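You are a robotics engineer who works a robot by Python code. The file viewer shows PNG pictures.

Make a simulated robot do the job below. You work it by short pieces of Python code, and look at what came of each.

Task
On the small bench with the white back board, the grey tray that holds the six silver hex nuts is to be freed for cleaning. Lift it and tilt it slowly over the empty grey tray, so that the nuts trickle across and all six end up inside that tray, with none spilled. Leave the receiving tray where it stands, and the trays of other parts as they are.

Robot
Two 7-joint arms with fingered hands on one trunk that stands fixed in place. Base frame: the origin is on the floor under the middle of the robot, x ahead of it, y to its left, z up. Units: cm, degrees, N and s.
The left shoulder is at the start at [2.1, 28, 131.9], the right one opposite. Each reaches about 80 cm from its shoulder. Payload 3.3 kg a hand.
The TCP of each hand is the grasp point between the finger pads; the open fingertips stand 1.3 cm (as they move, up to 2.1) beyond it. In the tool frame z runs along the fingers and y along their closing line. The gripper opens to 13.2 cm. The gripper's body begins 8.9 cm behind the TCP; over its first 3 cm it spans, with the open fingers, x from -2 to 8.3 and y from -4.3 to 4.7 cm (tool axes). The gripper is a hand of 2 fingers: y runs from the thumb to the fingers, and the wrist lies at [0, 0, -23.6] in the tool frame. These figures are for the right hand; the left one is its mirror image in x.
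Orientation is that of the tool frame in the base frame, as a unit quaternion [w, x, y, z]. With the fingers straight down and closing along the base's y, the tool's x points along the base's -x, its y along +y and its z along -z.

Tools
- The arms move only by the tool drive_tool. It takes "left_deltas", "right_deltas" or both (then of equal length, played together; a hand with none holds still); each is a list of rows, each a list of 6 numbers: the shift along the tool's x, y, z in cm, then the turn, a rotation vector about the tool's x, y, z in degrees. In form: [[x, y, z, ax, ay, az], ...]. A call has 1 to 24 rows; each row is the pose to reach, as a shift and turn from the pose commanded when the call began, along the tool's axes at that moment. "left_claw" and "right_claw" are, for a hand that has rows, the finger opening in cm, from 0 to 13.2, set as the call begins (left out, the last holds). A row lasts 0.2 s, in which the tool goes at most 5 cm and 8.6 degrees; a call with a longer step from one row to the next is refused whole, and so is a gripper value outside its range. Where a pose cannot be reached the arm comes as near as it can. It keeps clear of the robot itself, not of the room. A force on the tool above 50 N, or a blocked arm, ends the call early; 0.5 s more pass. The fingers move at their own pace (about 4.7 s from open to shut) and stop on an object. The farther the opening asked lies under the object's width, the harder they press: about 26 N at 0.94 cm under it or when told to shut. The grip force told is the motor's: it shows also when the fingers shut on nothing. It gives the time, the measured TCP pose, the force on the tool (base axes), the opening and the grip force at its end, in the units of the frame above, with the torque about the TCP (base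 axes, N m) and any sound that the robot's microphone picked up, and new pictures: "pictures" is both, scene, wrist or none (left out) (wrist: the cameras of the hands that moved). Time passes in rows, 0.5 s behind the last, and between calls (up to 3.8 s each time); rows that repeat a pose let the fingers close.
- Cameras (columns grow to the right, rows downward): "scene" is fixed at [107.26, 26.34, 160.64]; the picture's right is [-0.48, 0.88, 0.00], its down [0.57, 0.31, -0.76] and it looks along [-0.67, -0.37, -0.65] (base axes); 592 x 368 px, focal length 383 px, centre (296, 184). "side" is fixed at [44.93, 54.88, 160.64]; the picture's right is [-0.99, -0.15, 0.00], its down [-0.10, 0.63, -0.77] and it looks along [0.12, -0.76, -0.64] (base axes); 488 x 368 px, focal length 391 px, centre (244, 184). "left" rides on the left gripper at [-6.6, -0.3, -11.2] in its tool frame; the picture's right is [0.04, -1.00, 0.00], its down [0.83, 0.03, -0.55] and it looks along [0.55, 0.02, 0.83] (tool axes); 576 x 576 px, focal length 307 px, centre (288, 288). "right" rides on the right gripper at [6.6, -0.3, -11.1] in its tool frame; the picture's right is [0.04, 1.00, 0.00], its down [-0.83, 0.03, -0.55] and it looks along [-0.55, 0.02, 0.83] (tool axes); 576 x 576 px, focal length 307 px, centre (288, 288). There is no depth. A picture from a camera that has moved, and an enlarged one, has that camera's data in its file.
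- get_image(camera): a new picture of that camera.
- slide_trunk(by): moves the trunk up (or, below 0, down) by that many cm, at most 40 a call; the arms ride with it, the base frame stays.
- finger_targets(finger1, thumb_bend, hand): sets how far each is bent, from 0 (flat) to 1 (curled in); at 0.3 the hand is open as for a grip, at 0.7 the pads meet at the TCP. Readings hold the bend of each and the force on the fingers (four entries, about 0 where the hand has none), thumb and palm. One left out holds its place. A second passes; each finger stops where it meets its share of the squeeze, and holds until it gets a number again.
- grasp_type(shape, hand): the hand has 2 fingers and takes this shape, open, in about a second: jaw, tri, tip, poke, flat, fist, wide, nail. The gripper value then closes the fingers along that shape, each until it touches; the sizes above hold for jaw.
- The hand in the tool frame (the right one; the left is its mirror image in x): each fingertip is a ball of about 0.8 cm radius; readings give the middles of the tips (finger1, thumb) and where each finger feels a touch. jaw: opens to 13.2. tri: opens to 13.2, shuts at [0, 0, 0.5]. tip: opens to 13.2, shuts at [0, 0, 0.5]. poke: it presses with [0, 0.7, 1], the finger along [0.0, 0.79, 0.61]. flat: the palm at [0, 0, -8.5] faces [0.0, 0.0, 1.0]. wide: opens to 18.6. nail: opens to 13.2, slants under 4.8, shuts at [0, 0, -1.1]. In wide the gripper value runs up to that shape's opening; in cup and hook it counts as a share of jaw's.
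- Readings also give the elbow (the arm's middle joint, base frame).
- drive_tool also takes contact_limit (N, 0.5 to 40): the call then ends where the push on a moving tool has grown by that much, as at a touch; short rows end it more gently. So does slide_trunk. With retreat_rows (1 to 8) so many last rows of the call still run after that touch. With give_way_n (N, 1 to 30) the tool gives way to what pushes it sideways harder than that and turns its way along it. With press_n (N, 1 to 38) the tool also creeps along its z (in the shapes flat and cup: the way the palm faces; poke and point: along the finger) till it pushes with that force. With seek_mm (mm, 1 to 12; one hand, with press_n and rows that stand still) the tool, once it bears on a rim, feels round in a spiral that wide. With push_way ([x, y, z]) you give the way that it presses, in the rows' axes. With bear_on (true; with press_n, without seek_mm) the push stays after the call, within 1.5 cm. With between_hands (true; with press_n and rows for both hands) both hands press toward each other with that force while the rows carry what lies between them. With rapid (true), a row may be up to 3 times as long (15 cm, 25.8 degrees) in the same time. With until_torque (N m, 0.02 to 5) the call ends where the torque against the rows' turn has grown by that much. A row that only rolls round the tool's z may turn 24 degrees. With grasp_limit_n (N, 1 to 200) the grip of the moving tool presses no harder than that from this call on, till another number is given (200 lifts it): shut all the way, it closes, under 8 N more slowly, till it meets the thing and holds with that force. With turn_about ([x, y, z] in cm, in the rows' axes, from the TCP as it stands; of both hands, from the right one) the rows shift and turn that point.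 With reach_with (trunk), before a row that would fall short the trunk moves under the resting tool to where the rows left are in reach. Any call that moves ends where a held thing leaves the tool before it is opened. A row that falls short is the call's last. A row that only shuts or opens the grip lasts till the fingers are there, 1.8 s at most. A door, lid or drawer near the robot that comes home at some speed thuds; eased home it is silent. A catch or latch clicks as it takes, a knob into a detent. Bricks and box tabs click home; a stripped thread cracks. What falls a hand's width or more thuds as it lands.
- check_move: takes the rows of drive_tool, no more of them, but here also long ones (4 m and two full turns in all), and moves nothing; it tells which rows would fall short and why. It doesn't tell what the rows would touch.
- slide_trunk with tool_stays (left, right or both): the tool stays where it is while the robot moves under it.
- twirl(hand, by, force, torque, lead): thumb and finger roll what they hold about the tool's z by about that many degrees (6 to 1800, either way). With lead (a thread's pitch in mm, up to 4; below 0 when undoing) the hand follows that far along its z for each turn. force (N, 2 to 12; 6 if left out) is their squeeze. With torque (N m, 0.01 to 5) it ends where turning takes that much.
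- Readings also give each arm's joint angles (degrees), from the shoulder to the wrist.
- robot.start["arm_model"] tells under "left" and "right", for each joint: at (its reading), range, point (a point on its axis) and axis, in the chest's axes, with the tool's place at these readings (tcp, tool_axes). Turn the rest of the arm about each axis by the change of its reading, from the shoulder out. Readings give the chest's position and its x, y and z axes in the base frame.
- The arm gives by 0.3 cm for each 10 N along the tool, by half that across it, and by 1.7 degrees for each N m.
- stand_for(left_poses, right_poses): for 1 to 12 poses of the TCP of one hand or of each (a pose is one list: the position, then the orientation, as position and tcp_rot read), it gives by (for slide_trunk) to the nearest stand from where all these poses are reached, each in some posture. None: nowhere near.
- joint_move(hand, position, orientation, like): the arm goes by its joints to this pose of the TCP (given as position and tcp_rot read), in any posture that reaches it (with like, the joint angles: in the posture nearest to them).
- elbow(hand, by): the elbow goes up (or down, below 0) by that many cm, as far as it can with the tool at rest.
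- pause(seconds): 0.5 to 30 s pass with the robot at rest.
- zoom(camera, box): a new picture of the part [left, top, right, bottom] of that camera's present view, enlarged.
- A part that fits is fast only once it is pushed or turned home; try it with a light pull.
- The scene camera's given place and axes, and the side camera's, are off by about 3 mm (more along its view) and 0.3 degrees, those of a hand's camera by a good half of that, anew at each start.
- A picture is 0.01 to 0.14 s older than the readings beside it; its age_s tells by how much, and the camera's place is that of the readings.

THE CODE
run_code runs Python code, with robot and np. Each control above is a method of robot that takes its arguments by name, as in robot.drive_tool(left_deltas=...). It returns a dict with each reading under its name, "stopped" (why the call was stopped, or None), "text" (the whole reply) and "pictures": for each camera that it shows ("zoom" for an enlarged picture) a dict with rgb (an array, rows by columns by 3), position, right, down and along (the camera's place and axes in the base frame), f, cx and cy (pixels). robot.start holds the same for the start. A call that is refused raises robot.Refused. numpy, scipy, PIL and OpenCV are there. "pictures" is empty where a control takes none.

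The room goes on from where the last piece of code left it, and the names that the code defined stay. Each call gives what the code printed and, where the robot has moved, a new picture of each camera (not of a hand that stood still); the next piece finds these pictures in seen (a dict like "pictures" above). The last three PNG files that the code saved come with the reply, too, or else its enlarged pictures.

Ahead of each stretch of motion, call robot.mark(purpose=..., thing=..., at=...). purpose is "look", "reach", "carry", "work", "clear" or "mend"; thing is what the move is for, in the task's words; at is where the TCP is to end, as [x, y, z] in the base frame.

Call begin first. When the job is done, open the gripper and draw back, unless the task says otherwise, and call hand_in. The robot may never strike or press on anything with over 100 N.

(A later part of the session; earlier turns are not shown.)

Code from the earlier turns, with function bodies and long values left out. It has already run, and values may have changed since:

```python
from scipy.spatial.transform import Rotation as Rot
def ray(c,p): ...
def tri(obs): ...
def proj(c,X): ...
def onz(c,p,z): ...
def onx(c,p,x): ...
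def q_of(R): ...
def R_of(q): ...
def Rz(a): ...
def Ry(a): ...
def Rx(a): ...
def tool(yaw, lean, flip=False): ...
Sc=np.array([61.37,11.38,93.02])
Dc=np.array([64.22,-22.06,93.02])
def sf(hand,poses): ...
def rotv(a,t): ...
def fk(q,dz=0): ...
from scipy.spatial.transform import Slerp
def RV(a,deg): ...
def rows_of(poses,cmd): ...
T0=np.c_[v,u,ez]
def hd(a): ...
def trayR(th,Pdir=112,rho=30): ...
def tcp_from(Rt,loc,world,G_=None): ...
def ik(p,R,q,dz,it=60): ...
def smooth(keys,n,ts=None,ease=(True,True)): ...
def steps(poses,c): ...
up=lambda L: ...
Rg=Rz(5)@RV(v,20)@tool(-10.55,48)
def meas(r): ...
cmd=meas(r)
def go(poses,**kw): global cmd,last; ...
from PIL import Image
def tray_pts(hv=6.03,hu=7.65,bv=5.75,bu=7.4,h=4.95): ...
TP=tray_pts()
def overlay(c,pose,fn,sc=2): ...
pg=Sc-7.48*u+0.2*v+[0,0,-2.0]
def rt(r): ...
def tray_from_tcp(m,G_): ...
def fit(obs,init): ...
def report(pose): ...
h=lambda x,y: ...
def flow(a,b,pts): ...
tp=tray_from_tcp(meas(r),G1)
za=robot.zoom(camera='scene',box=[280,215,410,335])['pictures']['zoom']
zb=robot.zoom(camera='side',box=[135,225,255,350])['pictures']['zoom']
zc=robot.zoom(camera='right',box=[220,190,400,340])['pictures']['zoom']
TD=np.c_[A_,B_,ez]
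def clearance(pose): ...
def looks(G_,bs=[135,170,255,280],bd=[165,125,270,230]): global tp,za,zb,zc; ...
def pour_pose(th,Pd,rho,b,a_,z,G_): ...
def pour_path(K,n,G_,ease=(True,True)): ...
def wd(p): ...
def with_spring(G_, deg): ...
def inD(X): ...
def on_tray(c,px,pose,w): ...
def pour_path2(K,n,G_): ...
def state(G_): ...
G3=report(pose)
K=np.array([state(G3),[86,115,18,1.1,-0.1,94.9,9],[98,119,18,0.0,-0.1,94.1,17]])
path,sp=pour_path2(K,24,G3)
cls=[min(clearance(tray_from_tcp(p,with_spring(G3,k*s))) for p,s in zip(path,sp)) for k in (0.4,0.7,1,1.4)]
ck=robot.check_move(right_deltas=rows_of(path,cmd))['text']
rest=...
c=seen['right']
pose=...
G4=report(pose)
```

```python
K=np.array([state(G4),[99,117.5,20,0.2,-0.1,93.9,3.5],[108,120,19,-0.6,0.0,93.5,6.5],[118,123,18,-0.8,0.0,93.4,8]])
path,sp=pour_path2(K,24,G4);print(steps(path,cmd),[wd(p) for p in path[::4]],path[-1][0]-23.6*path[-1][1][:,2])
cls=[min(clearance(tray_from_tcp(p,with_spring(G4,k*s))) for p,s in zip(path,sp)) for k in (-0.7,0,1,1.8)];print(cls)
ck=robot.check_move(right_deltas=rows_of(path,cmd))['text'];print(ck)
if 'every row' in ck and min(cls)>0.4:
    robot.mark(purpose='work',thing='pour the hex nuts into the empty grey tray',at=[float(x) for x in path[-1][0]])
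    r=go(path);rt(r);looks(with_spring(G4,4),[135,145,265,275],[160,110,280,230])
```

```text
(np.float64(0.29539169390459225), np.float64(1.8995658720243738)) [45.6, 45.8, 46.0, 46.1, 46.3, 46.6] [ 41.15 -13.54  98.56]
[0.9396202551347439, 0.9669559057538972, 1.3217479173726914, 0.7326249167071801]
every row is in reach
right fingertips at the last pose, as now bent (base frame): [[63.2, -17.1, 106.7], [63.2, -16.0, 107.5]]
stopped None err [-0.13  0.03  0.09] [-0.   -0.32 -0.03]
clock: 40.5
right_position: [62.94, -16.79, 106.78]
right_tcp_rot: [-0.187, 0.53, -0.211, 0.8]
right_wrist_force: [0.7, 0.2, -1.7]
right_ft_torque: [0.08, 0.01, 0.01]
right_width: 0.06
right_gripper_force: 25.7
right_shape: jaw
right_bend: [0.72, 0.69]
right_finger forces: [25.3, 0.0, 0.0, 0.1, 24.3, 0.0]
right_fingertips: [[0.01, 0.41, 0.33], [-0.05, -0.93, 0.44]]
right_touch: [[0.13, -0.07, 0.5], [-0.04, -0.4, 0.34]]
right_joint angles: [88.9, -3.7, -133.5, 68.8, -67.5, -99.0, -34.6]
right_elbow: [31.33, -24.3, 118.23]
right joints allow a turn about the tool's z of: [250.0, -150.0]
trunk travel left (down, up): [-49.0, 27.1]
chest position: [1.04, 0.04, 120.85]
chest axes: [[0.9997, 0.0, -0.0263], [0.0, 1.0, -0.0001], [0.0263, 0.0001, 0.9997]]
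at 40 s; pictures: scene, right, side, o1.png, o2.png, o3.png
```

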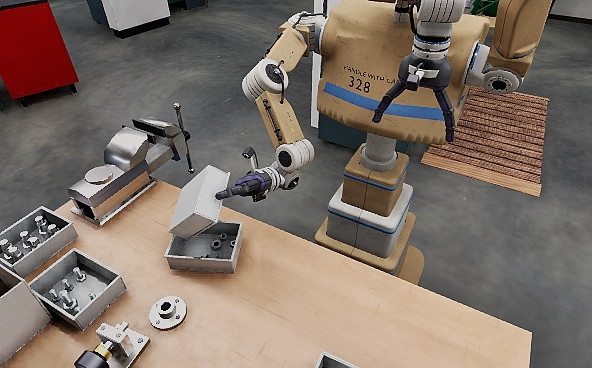

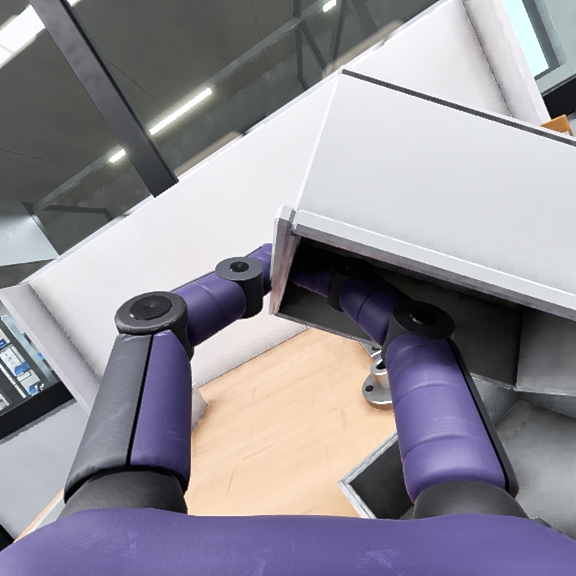

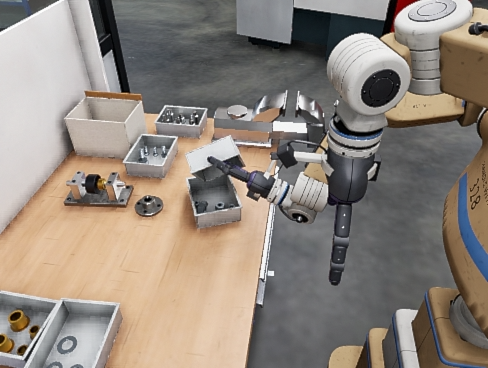

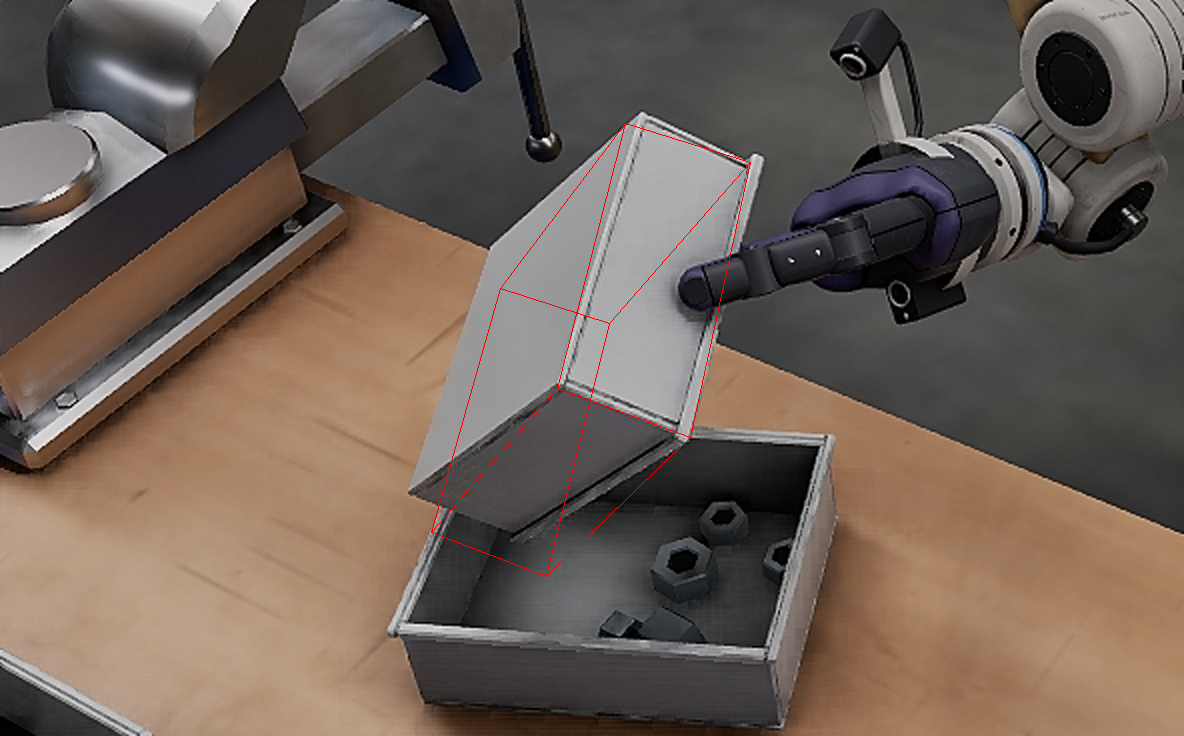

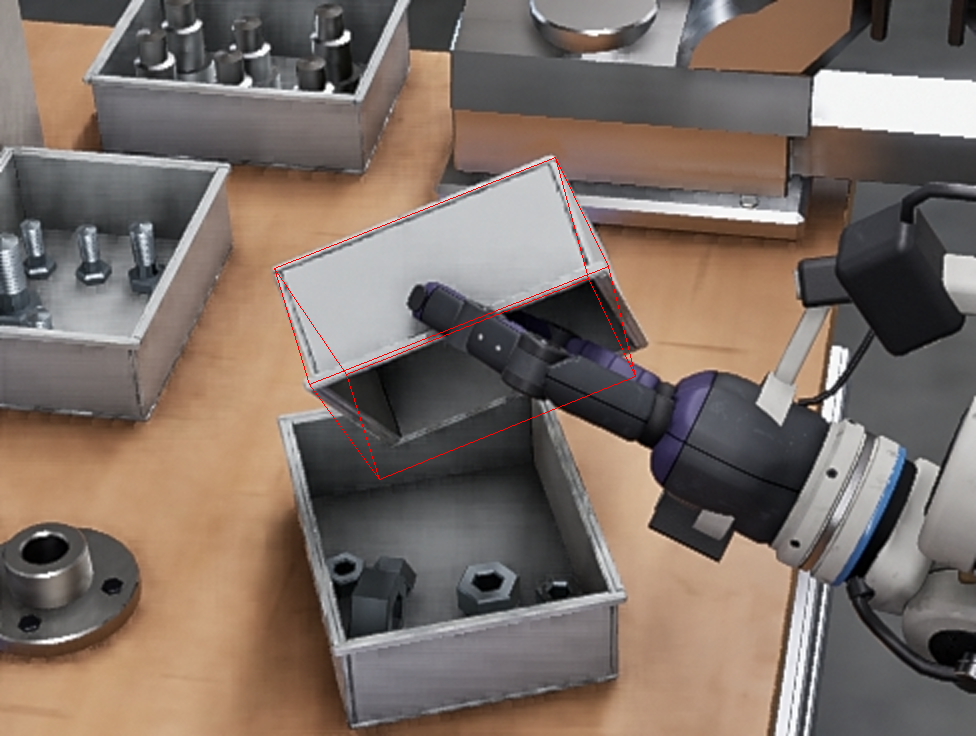

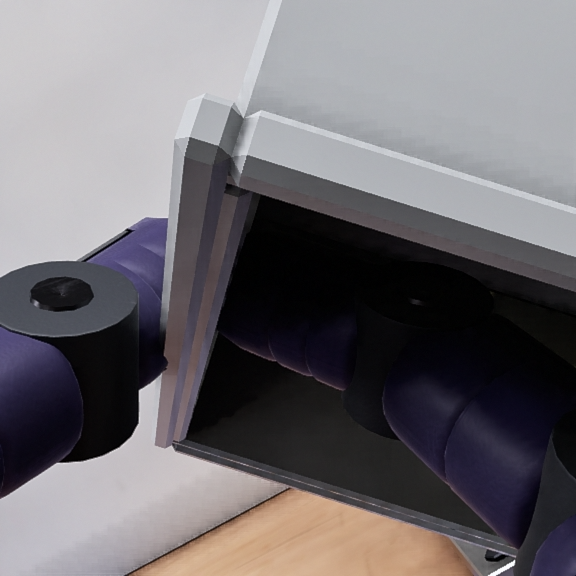

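```python
c=seen['right']
pose=fit([(za,3,h(689,445)),(za,0,h(764,156)),(za,6,h(407,492)),(za,7,h(561,383)),(za,4,h(641,112)),(za,5,h(489,248)),(zb,3,h(306,388)),(zb,1,h(648,346)),(zb,7,h(274,268)),(zb,4,h(553,154)),(c,4,(341,68)),(zc,0,(188,160)),(zc,3,(157,446))],tp)
G5=report(pose)
Dn=fit([(za,3,h(388,632)),(za,2,h(776,657)),(za,1,h(835,436)),(zb,3,h(277,417)),(zb,2,h(336,652)),(zb,1,h(627,597)),(zb,6,h(352,726)),(zb,5,h(617,679)),(za,6,h(783,727))],(Dc,TD))
print('receiving tray shift',Dn[0]-Dc,Rot.from_matrix(Dn[1]@TD.T).as_rotvec(degrees=True))
print(inD(TP@pose[1].T+pose[0]))
for p,z_ in [((724,516),89.3),((683,562),89.7),((780,555),89.3),((620,620),90),((668,620),91)]: print('scene',onz(za,h(*p),z_))
for p,z_ in [((344,567),89.3),((488,582),89.7),((557,590),89.3),((396,568),90),((378,585),91)]: print('side',onz(zb,h(*p),z_))
def bright(z,fn,g=0.6):
    im=(255*(z['rgb']/255.)**g).astype(np.uint8);Image.fromarray(im).resize((im.shape[1]*2,im.shape[0]*2),Image.BICUBIC).save(fn)
bright(robot.zoom(camera='scene',box=[160,215,250,278])['pictures']['zoom'],'o1.png')
bright(robot.zoom(camera='side',box=[178,165,255,232])['pictures']['zoom'],'o2.png')
bright(robot.zoom(camera='right',box=[270,200,576,506])['pictures']['zoom'],'o3.png',0.5)
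```

```text
res [0.18 0.23 0.13 0.16 0.09 0.04 0.22 0.14 0.12 0.15 0.15 0.13 0.17]
corners
 [[ 57.01 -17.66 108.4 ]
 [ 57.01 -28.06  97.18]
 [ 67.73 -24.01  93.43]
 [ 67.73 -13.61 104.65]
 [ 59.52 -20.97 111.12]
 [ 59.52 -31.03 100.27]
 [ 69.75 -27.17  96.69]
 [ 69.75 -17.11 107.55]]
tilt 127.2 rho 23.0 P 125.1
tcp in tray [ 0.04 -7.05 -1.16] turn since grasp [-35.3    4.54  -2.  ] closing line [-0.05  0.96 -0.26]
tips in tray [[ 0.23 -6.71 -1.52]
 [ 0.42 -8.01 -1.21]]
res [0.16 0.07 0.09 0.09 0.19 0.07 0.07 0.09 0.17]
receiving tray shift [0.57 1.06 0.01] [-0.03 -0.79 -3.44]
[[-4.35  7.24 15.38]
 [-9.17 -1.98  4.16]
 [ 2.21 -3.36  0.41]
 [ 7.03  5.86 11.63]
 [-3.65  3.14 18.1 ]
 [-8.31 -5.77  7.25]
 [ 2.54 -7.09  3.67]
 [ 7.2   1.83 14.53]]
scene [ 59.66 -20.3   89.3 ]
scene [ 62.88 -19.98  89.7 ]
scene [ 60.31 -16.82  89.3 ]
scene [ 66.82 -20.13  90.  ]
scene [ 66.46 -17.76  91.  ]
side [ 69.36 -20.21  89.3 ]
side [ 62.81 -19.79  89.7 ]
side [ 59.84 -20.16  89.3 ]
side [ 66.86 -19.75  90.  ]
side [ 67.07 -17.53  91.  ]
at 40 s; pictures: o1.png, o2.png, o3.png
```

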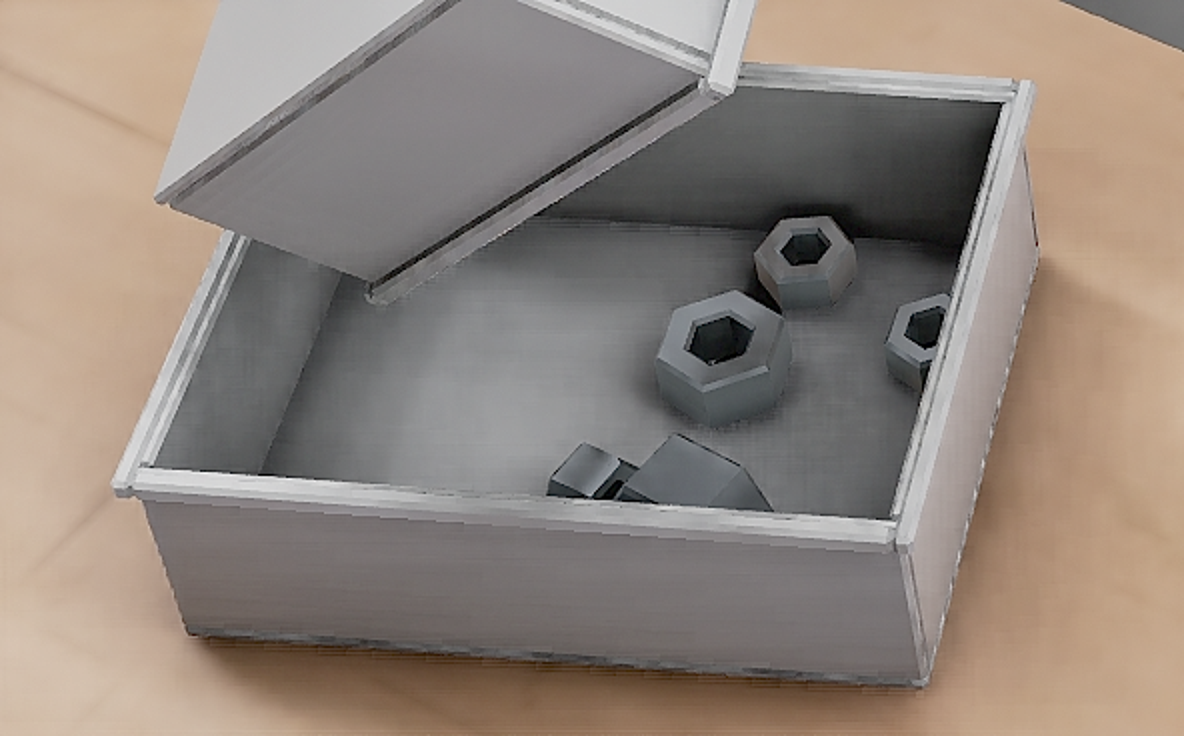

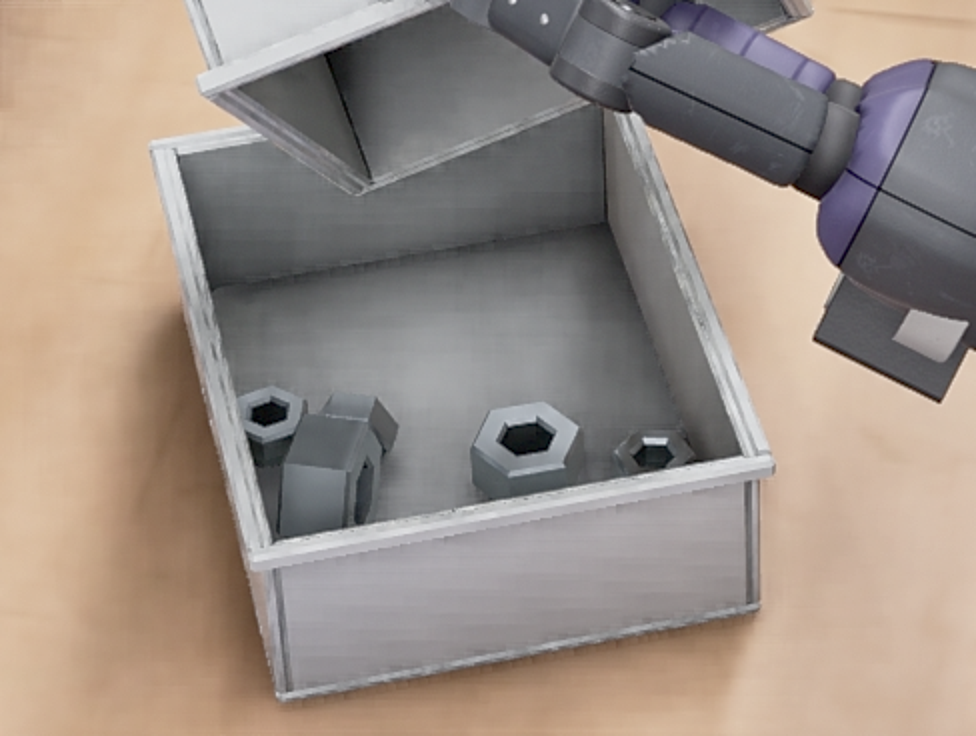

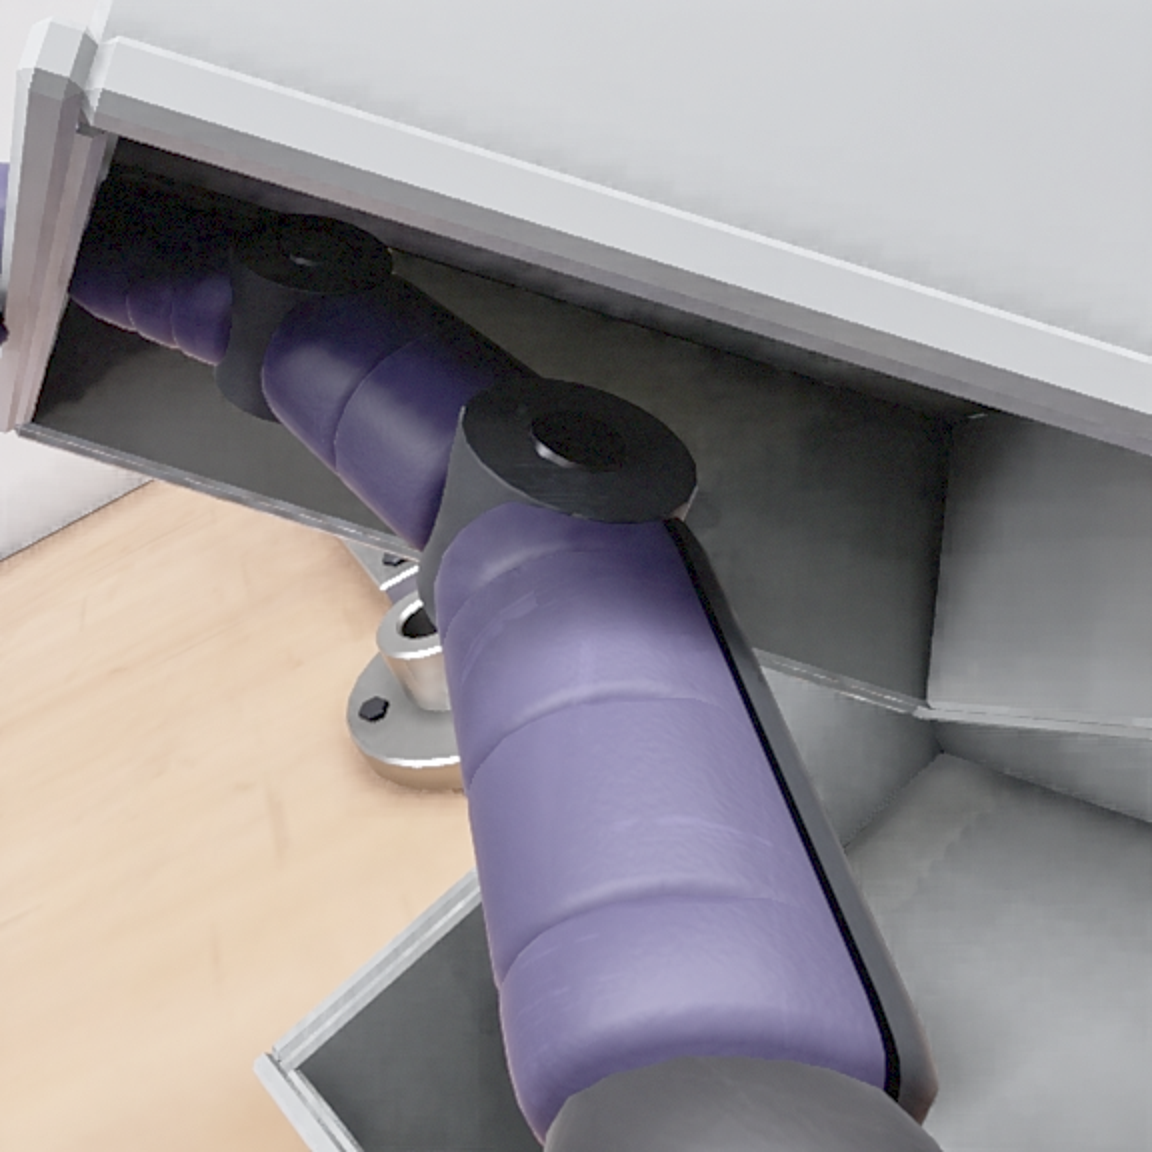

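```python
Dc0=Dc.copy();Dc=np.r_[Dn[0][:2],93.02];TD=Rz(-3.44)@TD
def back_key(th,Pd,rho,s,p): return (np.array(p,float),trayR(th,Pd,rho)@with_spring(G5,s)[1])
spk=[0,-8,-18,-27,-33]
keys=[cmd,back_key(102,114,18,-8,[62,-17,111.5]),back_key(72,102,13,-18,[61,-15,112.5]),back_key(42,92,9,-27,[60.5,-10.5,109.5]),back_key(15,86,6,-33,[60.2,-4.5,103.5])]
path=smooth(keys,24);print(steps(path,cmd))
ang=[np.degrees(Rot.from_matrix(cmd[1].T@k[1]).magnitude()) for k in keys];print(np.array(ang))
ok=True
for p in path:
    s=np.interp(np.degrees(Rot.from_matrix(cmd[1].T@p[1]).magnitude()),ang,spk)
    ts=[tray_from_tcp(p,with_spring(G5,k*s)) for k in (0.6,1,1.3)]
    cl=min(clearance(t) for t in ts);ok&=cl>0.7
    print(round(cl,1),round(min((TP@t[1].T+t[0])[:,2].min() for t in ts),1),p[0]-23.6*p[1][:,2],wd(p))
ck=robot.check_move(right_deltas=rows_of(path,cmd))['text'];print(ck,ok)
print(robot.check_move(right_deltas=rows_of(path[2::3]+[(pg+[0,-1,5],Rg),(pg+[0,0,1],Rg)],cmd))['text'])
```

```text
(np.float64(1.9209179769057974), np.float64(7.299624026493688))
[  0.    34.97  77.36 118.06 151.51]
2.3 93.4 [ 41.05 -13.12  99.22] 46.5
2.6 93.7 [ 40.87 -12.28 100.58] 46.0
2.9 94.2 [ 40.65 -11.09 102.67] 45.3
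3.4 94.7 [ 40.48  -9.64 105.49] 44.7
3.8 95.3 [ 40.46  -8.35 108.19] 44.4
4.0 95.6 [ 40.58  -7.26 110.66] 44.4
3.7 95.8 [ 40.82  -6.33 112.84] 44.6
3.0 96.1 [ 41.17  -5.47 114.96] 45.0
3.2 96.4 [ 41.59  -4.71 117.03] 45.5
3.2 96.4 [ 42.07  -4.09 119.  ] 46.1
3.0 96.6 [ 42.59  -3.66 120.86] 46.8
3.1 96.7 [ 43.13  -3.44 122.57] 47.4
3.1 96.6 [ 43.67  -3.4  124.05] 47.9
3.5 96.5 [ 44.18  -3.46 125.17] 48.4
4.6 96.2 [ 44.62  -3.62 125.95] 48.8
6.0 95.9 [ 44.99  -3.9  126.44] 49.0
7.2 95.6 [ 45.26  -4.29 126.67] 49.1
8.3 95.5 [ 45.41  -4.81 126.66] 49.0
9.2 95.3 [ 45.45  -5.34 126.23] 48.7
9.6 95.0 [ 45.39  -5.83 125.33] 48.3
9.5 94.6 [ 45.25  -6.25 124.01] 47.9
9.1 94.2 [ 45.12  -6.49 122.79] 47.6
8.8 94.0 [ 45.02  -6.62 121.87] 47.4
8.7 93.8 [ 44.96  -6.67 121.39] 47.4
every row is in reach
right fingertips at the last pose, as now bent (base frame): [[60.2, -4.0, 103.4], [60.4, -5.3, 103.3]] True
every row is in reach
right fingertips at the last pose, as now bent (base frame): [[60.4, 4.5, 92.1], [60.3, 3.3, 91.6]]
at 40 s; pictures: scene, side
```

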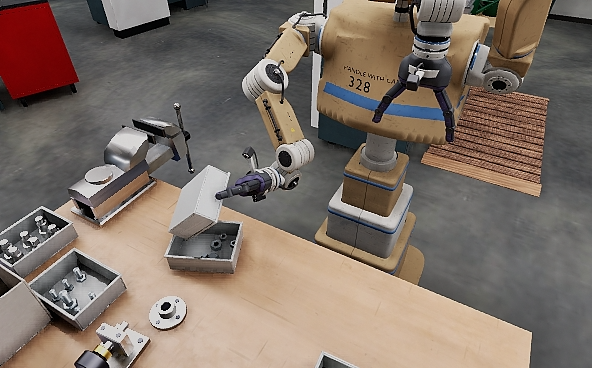

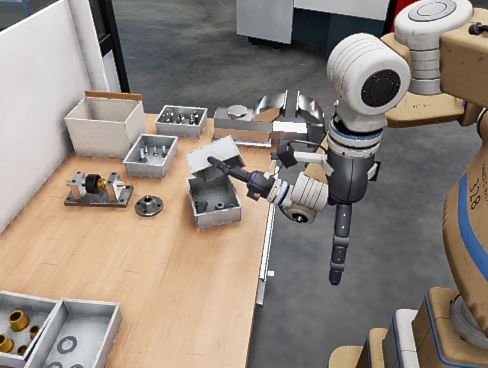

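```python
robot.mark(purpose='carry',thing='emptied grey tray',at=[float(x) for x in pg+[0,0,1]])
r=go(path);rt(r);looks(with_spring(G5,-33),[235,180,365,310],[145,170,265,290])
bright(robot.zoom(camera='side',box=[178,165,255,232])['pictures']['zoom'],'o3.png')
```

```text
stopped None err [-0.16  0.11 -0.03] [ 0.16 -0.05  0.24]
clock: 45.6
right_position: [60.04, -4.39, 103.47]
right_tcp_rot: [0.346, -0.029, 0.937, 0.041]
right_wrist_force: [0.4, 0.2, -0.8]
right_ft_torque: [-0.08, -0.02, 0.0]
right_width: 0.15
right_gripper_force: 26.0
right_shape: jaw
right_bend: [0.71, 0.69]
right_finger forces: [25.8, 0.1, 0.0, 0.0, 25.4, 0.0]
right_fingertips: [[-0.02, 0.49, 0.46], [0.03, -0.66, 0.27]]
right_touch: [[-0.07, 0.08, 0.28], [0.08, -0.37, 0.37]]
right_joint angles: [56.5, -13.2, -21.9, 76.9, -25.8, -93.3, -41.2]
right_elbow: [27.12, -20.32, 107.03]
right joints allow a turn about the tool's z of: [140.0, -260.0]
trunk travel left (down, up): [-49.0, 27.1]
chest position: [1.01, 0.04, 120.77]
chest axes: [[0.9997, 0.0, -0.0262], [0.0, 1.0, -0.0004], [0.0262, 0.0004, 0.9997]]
at 46 s; pictures: scene, right, side, o1.png, o2.png, o3.png
```

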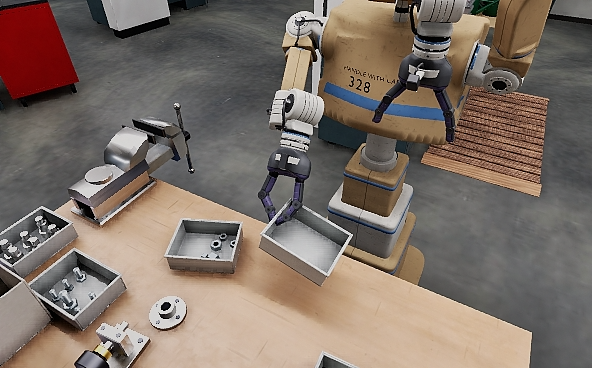

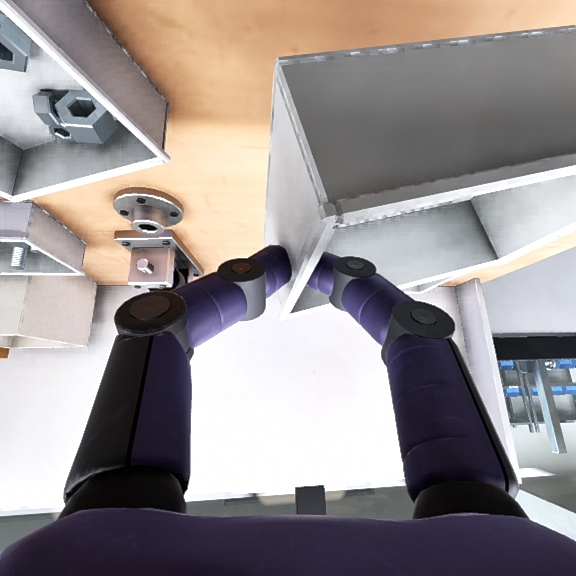

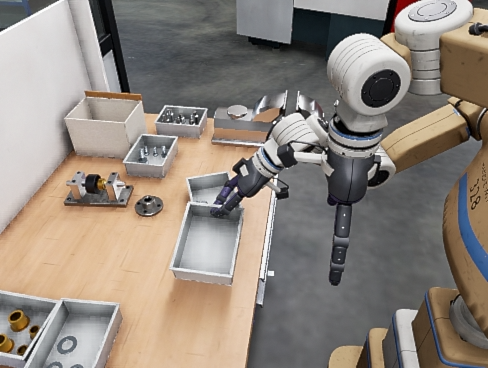

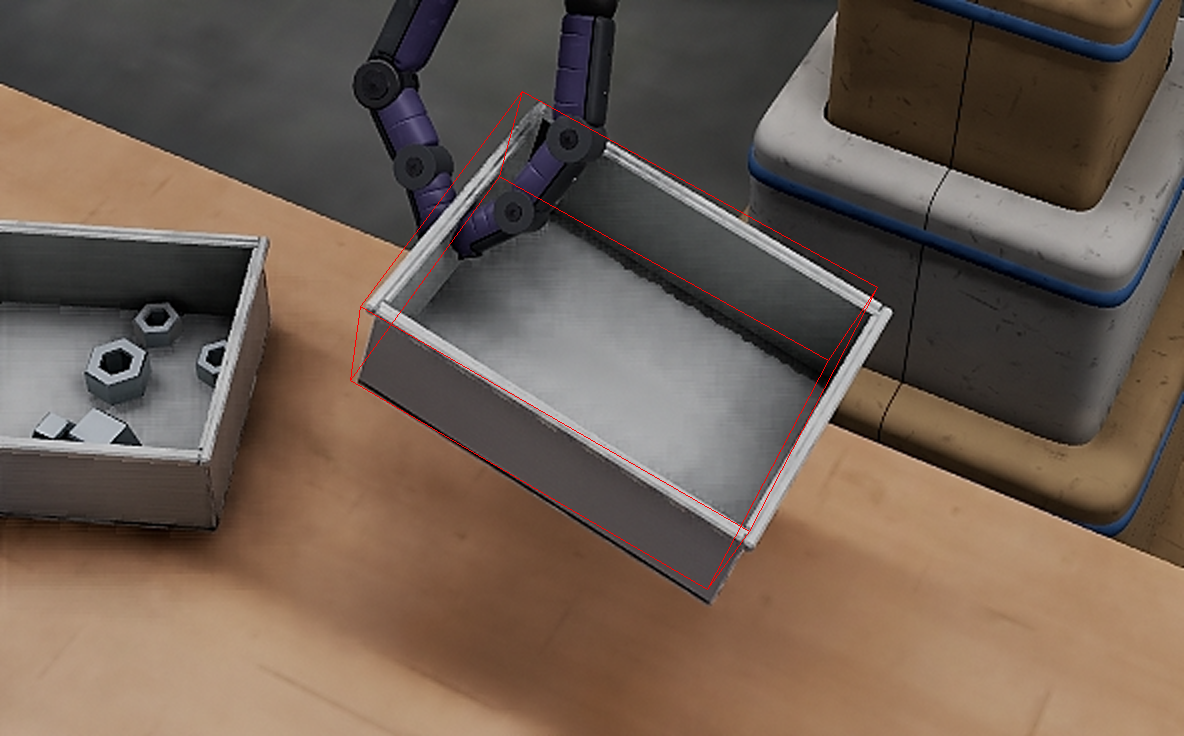

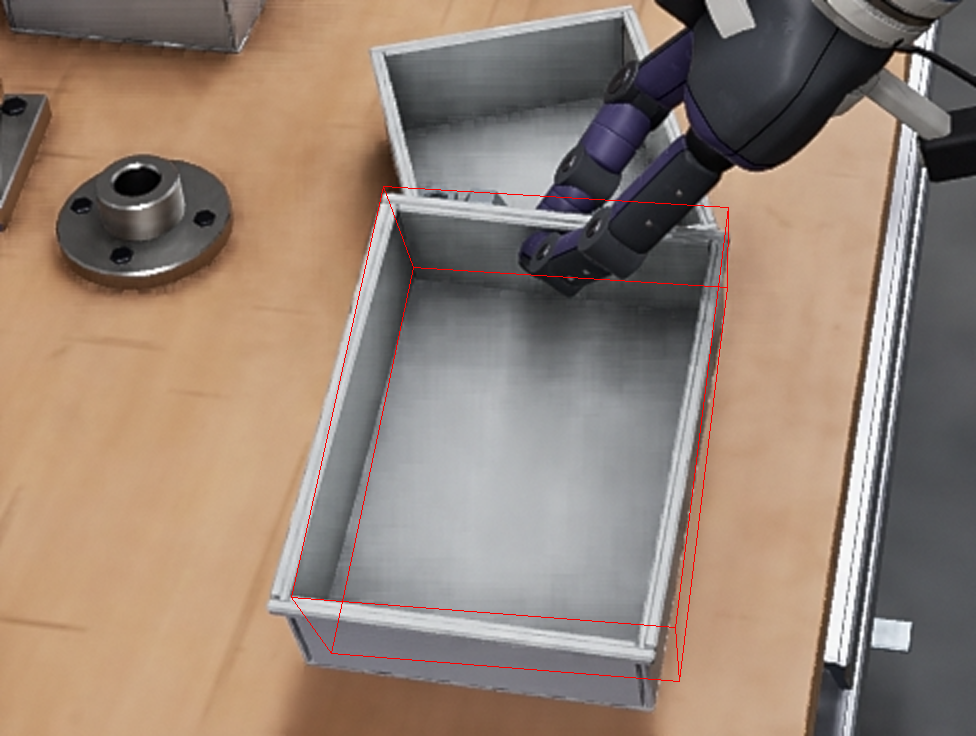

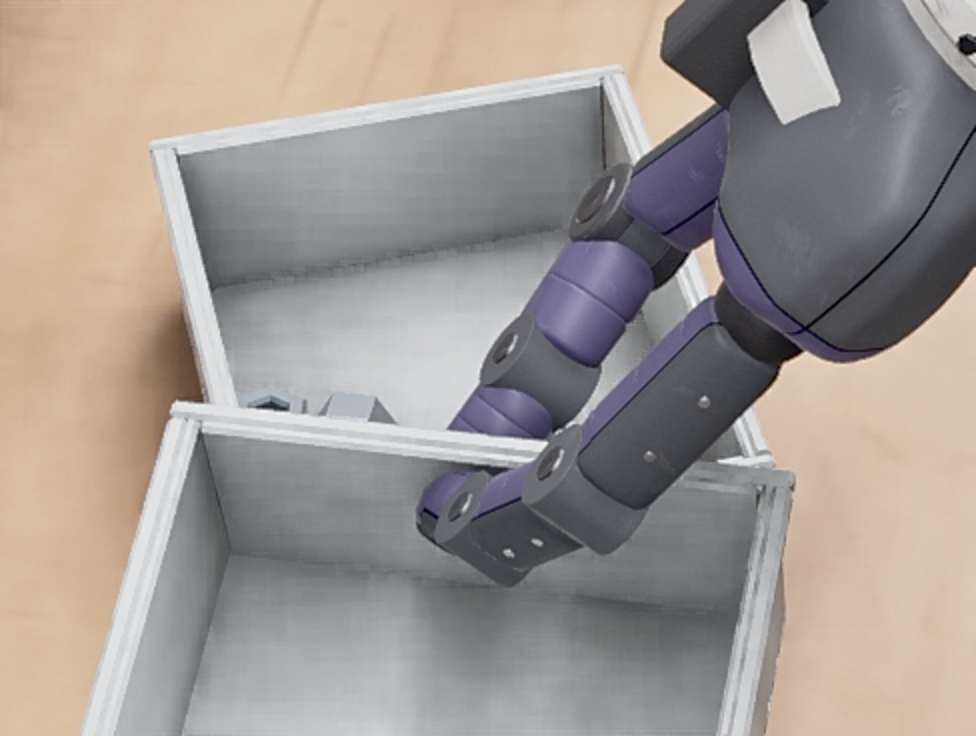

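```python
c=seen['right']
pose=fit([(za,3,h(366,307)),(za,2,h(752,548)),(za,1,h(893,311)),(za,0,h(540,99)),(za,6,h(710,605)),(za,7,h(357,380)),(zb,3,h(383,192)),(zb,0,h(730,229)),(zb,1,h(654,655)),(zb,2,h(269,605)),(zb,5,h(653,711)),(c,4,(277,59)),(c,0,(326,219)),(c,3,(280,321))],tp)
G6=report(pose)
Gp=with_spring(G6,-2)
place=tcp_from(Rz(3)@T0,np.zeros(3),Sc+[0,0,-0.2],Gp);print(place[0],place[0]-23.6*place[1][:,2])
above=(place[0]+[0,0,1.0],place[1])
midp=(place[0]+[0,-1.8,4.5],Slerp([0,1],Rot.from_matrix([cmd[1],place[1]]))(0.8).as_matrix())
path=smooth([cmd,midp,above],9,ease=(True,True))+[(place[0]+[0,0,d],place[1]) for d in (0.6,0.3,0.1,0)]
print(steps(path,cmd),np.array([p[0][2] for p in path]))
ck=robot.check_move(right_deltas=rows_of(path,cmd))['text'];print(ck)
```

```text
res [0.17 0.03 0.04 0.17 0.06 0.12 0.09 0.09 0.03 0.06 0.15 0.1  0.12 0.13]
corners
 [[ 53.85  -4.07 104.54]
 [ 53.96  10.74 100.68]
 [ 66.01  10.67 100.76]
 [ 65.91  -4.13 104.62]
 [ 54.16  -5.08  99.69]
 [ 54.26   9.24  95.95]
 [ 65.76   9.18  96.03]
 [ 65.66  -5.14  99.77]]
tilt 14.6 rho -1.5 P 91.2
tcp in tray [ 0.15 -7.65 -1.15] turn since grasp [-2.59  6.01  2.15] closing line [-0.09  0.95  0.31]
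tips in tray [[ 0.42 -7.06 -1.32]
 [ 0.36 -8.19 -1.57]]
[60.52  3.78 91.67] [ 44.56  -1.59 108.21]
(np.float64(2.2980714039533265), np.float64(3.641937771623552)) [103.12 102.35 101.13  99.42  97.62  95.75  94.24  93.2   92.67  92.27
  91.97  91.77  91.67]
every row is in reach
right fingertips at the last pose, as now bent (base frame): [[60.8, 4.4, 91.6], [60.6, 3.3, 91.4]]
at 46 s; pictures: scene, side
```

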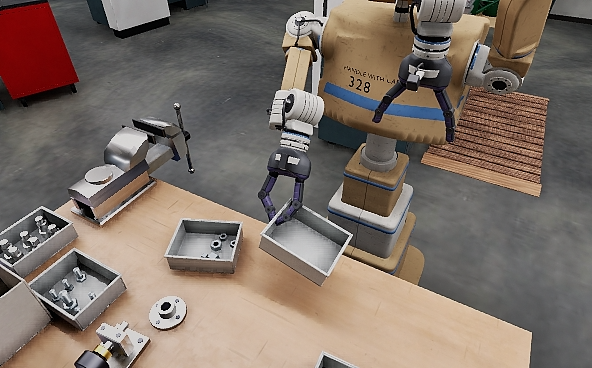

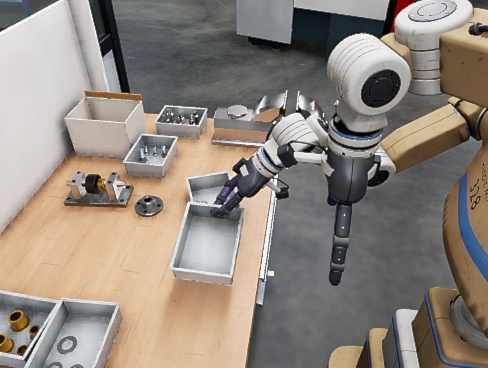

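```python
robot.mark(purpose='carry',thing='emptied grey tray',at=[float(x) for x in place[0]])
r=go(path);rt(r)
za=robot.zoom(camera='scene',box=[280,225,410,345])['pictures']['zoom'];overlay(za,(Sc,Rz(3)@T0),'o1.png')
```

```text
stopped None err [-0.18  0.07  0.43] [ 0.08 -0.1   0.04]
clock: 48.2
right_position: [60.34, 3.85, 92.1]
right_tcp_rot: [0.355, 0.079, 0.918, 0.155]
right_wrist_force: [1.5, 0.3, 2.4]
right_ft_torque: [-0.12, -0.03, -0.01]
right_width: 0.12
right_gripper_force: 26.4
right_shape: jaw
right_bend: [0.71, 0.69]
right_finger forces: [26.1, 0.0, 0.1, 0.0, 26.0, 0.0]
right_fingertips: [[0.06, 0.62, 0.49], [0.03, -0.66, 0.27]]
right_touch: [[-0.04, 0.09, 0.3], [0.12, -0.36, 0.42]]
right_joint angles: [49.8, -12.3, -41.3, 63.2, -8.5, -65.4, -24.9]
right_elbow: [24.94, -19.91, 103.69]
right joints allow a turn about the tool's z of: [0.0, -260.0]
trunk travel left (down, up): [-49.0, 27.1]
chest position: [0.96, 0.05, 120.78]
chest axes: [[0.9997, 0.0, -0.0258], [0.0, 1.0, -0.0005], [0.0258, 0.0005, 0.9997]]
at 48 s; pictures: scene, right, side, o1.png
```

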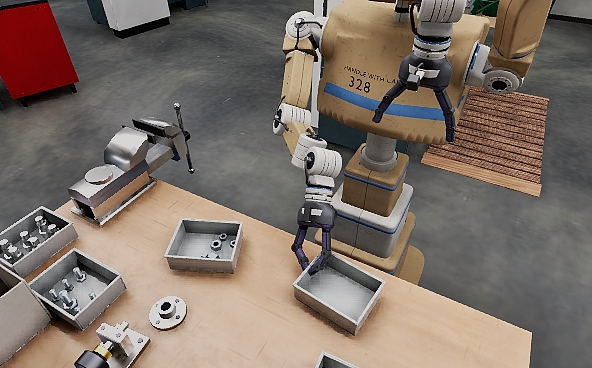

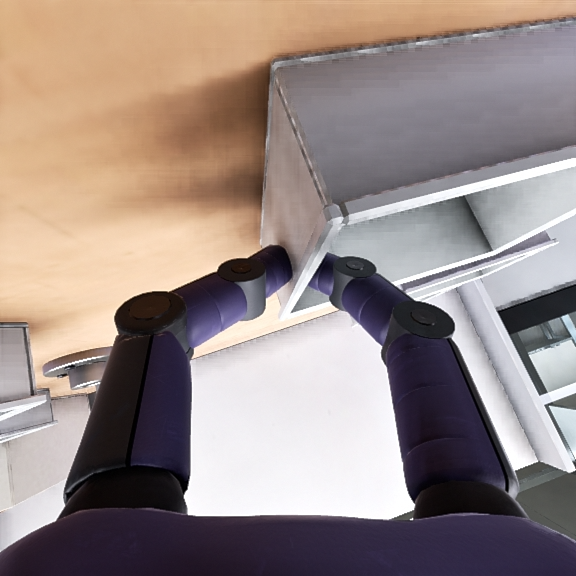

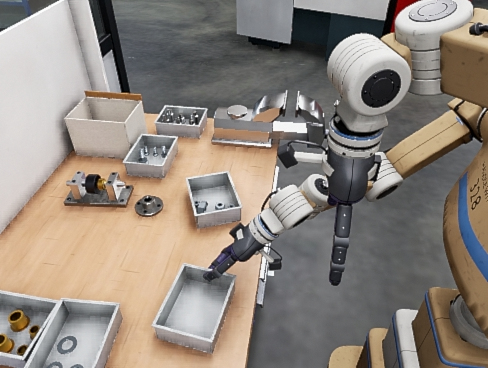

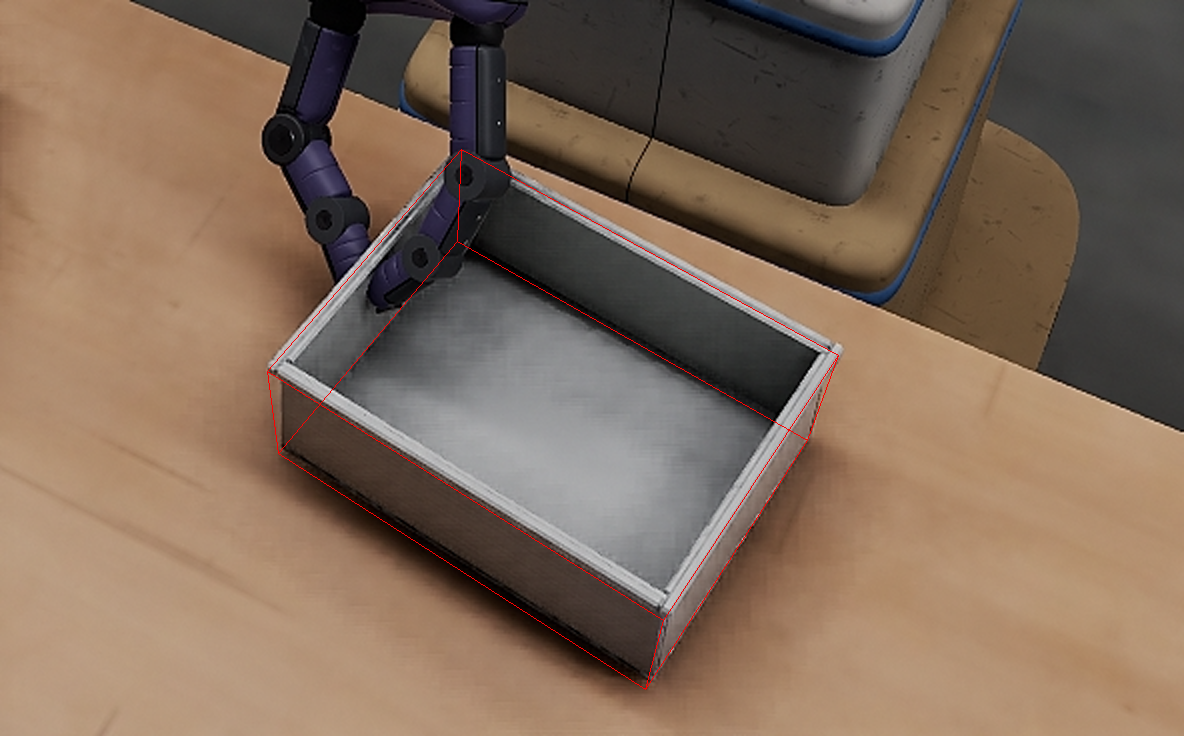

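```python
end=(np.array([47.,-12,110]),Rz(6)@cmd[1])
path=smooth([cmd,(cmd[0]+[-2,-0.5,5],Rz(2)@cmd[1]),end],12)
ck=robot.check_move(right_deltas=rows_of(path,cmd))['text'];print(ck,steps(path,cmd))
if 'every row' in ck:
    robot.mark(purpose='clear',thing='emptied grey tray',at=[float(x) for x in end[0]])
    r=go([cmd],right_claw=3.0)
    r=go(path,right_claw=9.0);rt(r)
    bright(robot.zoom(camera='scene',box=[150,200,400,345])['pictures']['zoom'],'o1.png',0.8)
    bright(robot.zoom(camera='side',box=[178,165,255,232])['pictures']['zoom'],'o2.png',0.8)
```

```text
every row is in reach
right fingertips at the last pose, as now bent (base frame): [[47.1, -11.2, 110.0], [47.1, -12.5, 109.7]] (np.float64(3.624118301044446), np.float64(0.9799786228705487))
stopped None err [-0.19  0.16  0.41] [ 0.22 -0.09 -0.02]
stopped None err [-0.11 -0.04 -0.05] [ 0.01 -0.16  0.11]
clock: 55.7
right_position: [46.89, -12.04, 109.95]
right_tcp_rot: [0.347, 0.03, 0.921, 0.173]
right_wrist_force: [-1.1, -1.1, -0.8]
right_ft_torque: [0.01, -0.04, 0.01]
right_width: 8.65
right_gripper_force: 0.1
right_shape: jaw
right_bend: [0.43, 0.45]
right_finger forces: [0.0, 0.0, 0.0, 0.0, 0.1, 0.0]
right_fingertips: [[-0.03, 5.32, 0.58], [-0.08, -5.31, 0.47]]
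right_joint angles: [117.5, 32.0, -91.6, 123.6, -71.0, -17.3, 96.7]
right_elbow: [26.18, -41.14, 132.63]
right joints allow a turn about the tool's z of: [70.0, -270.0]
trunk travel left (down, up): [-49.0, 27.1]
chest position: [0.87, -0.04, 120.76]
chest axes: [[0.9997, 0.0, -0.0257], [0.0, 1.0, 0.0006], [0.0257, -0.0006, 0.9997]]
at 56 s; pictures: scene, right, side, o1.png, o2.png
```

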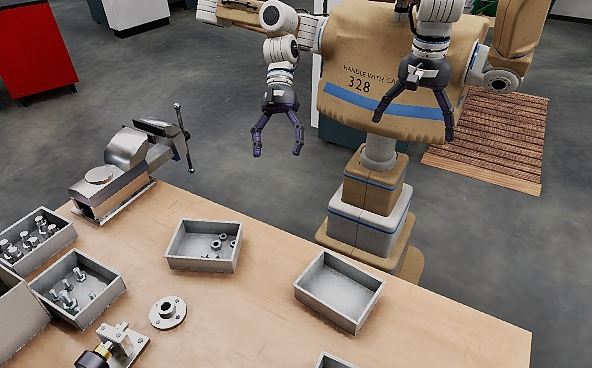

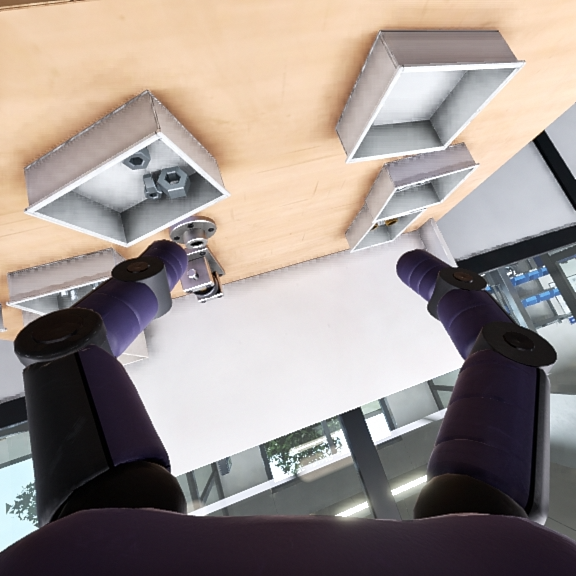

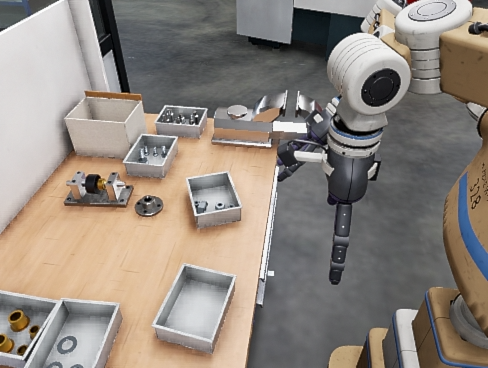

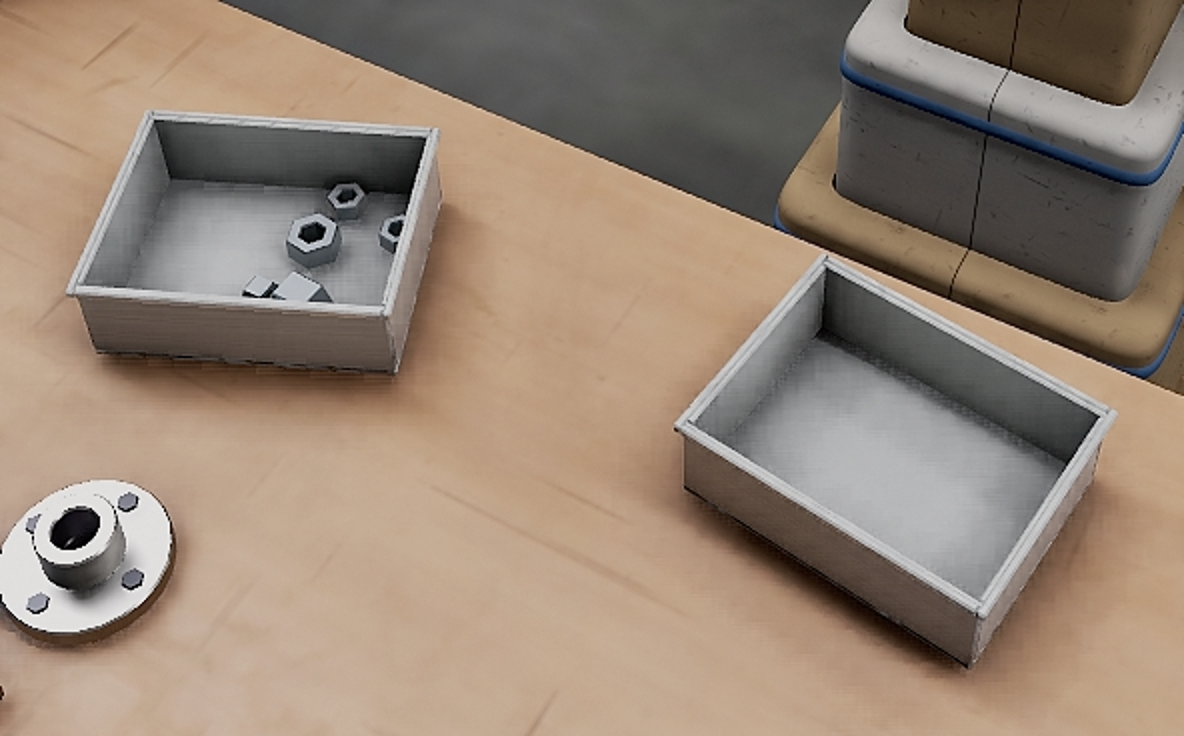

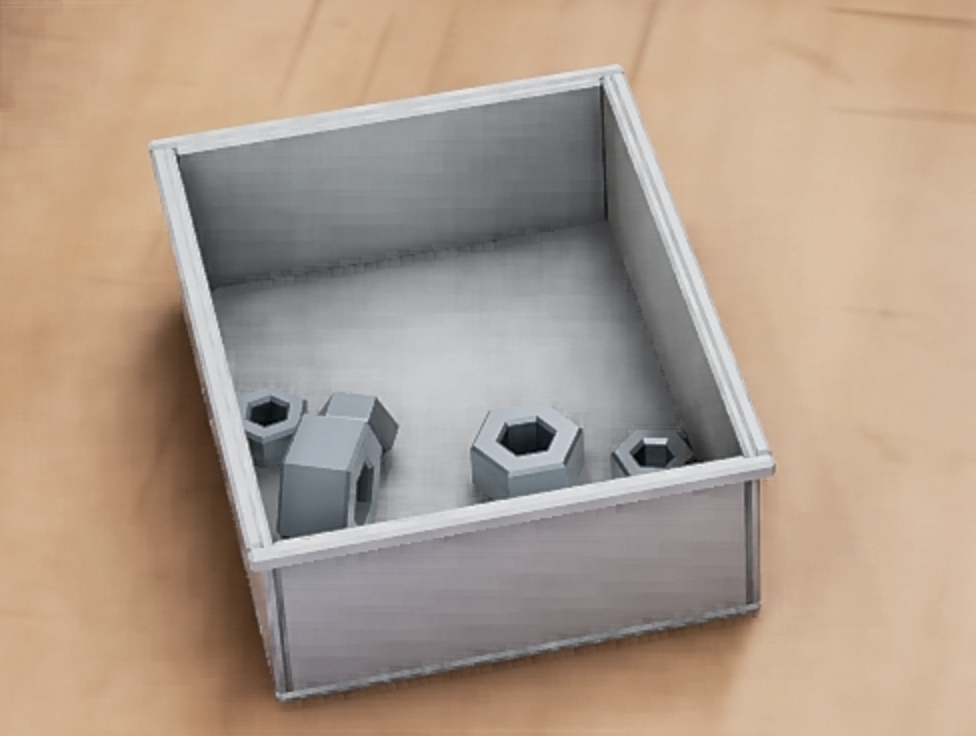

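Request:
hand_in()

```text
Handed in.
```

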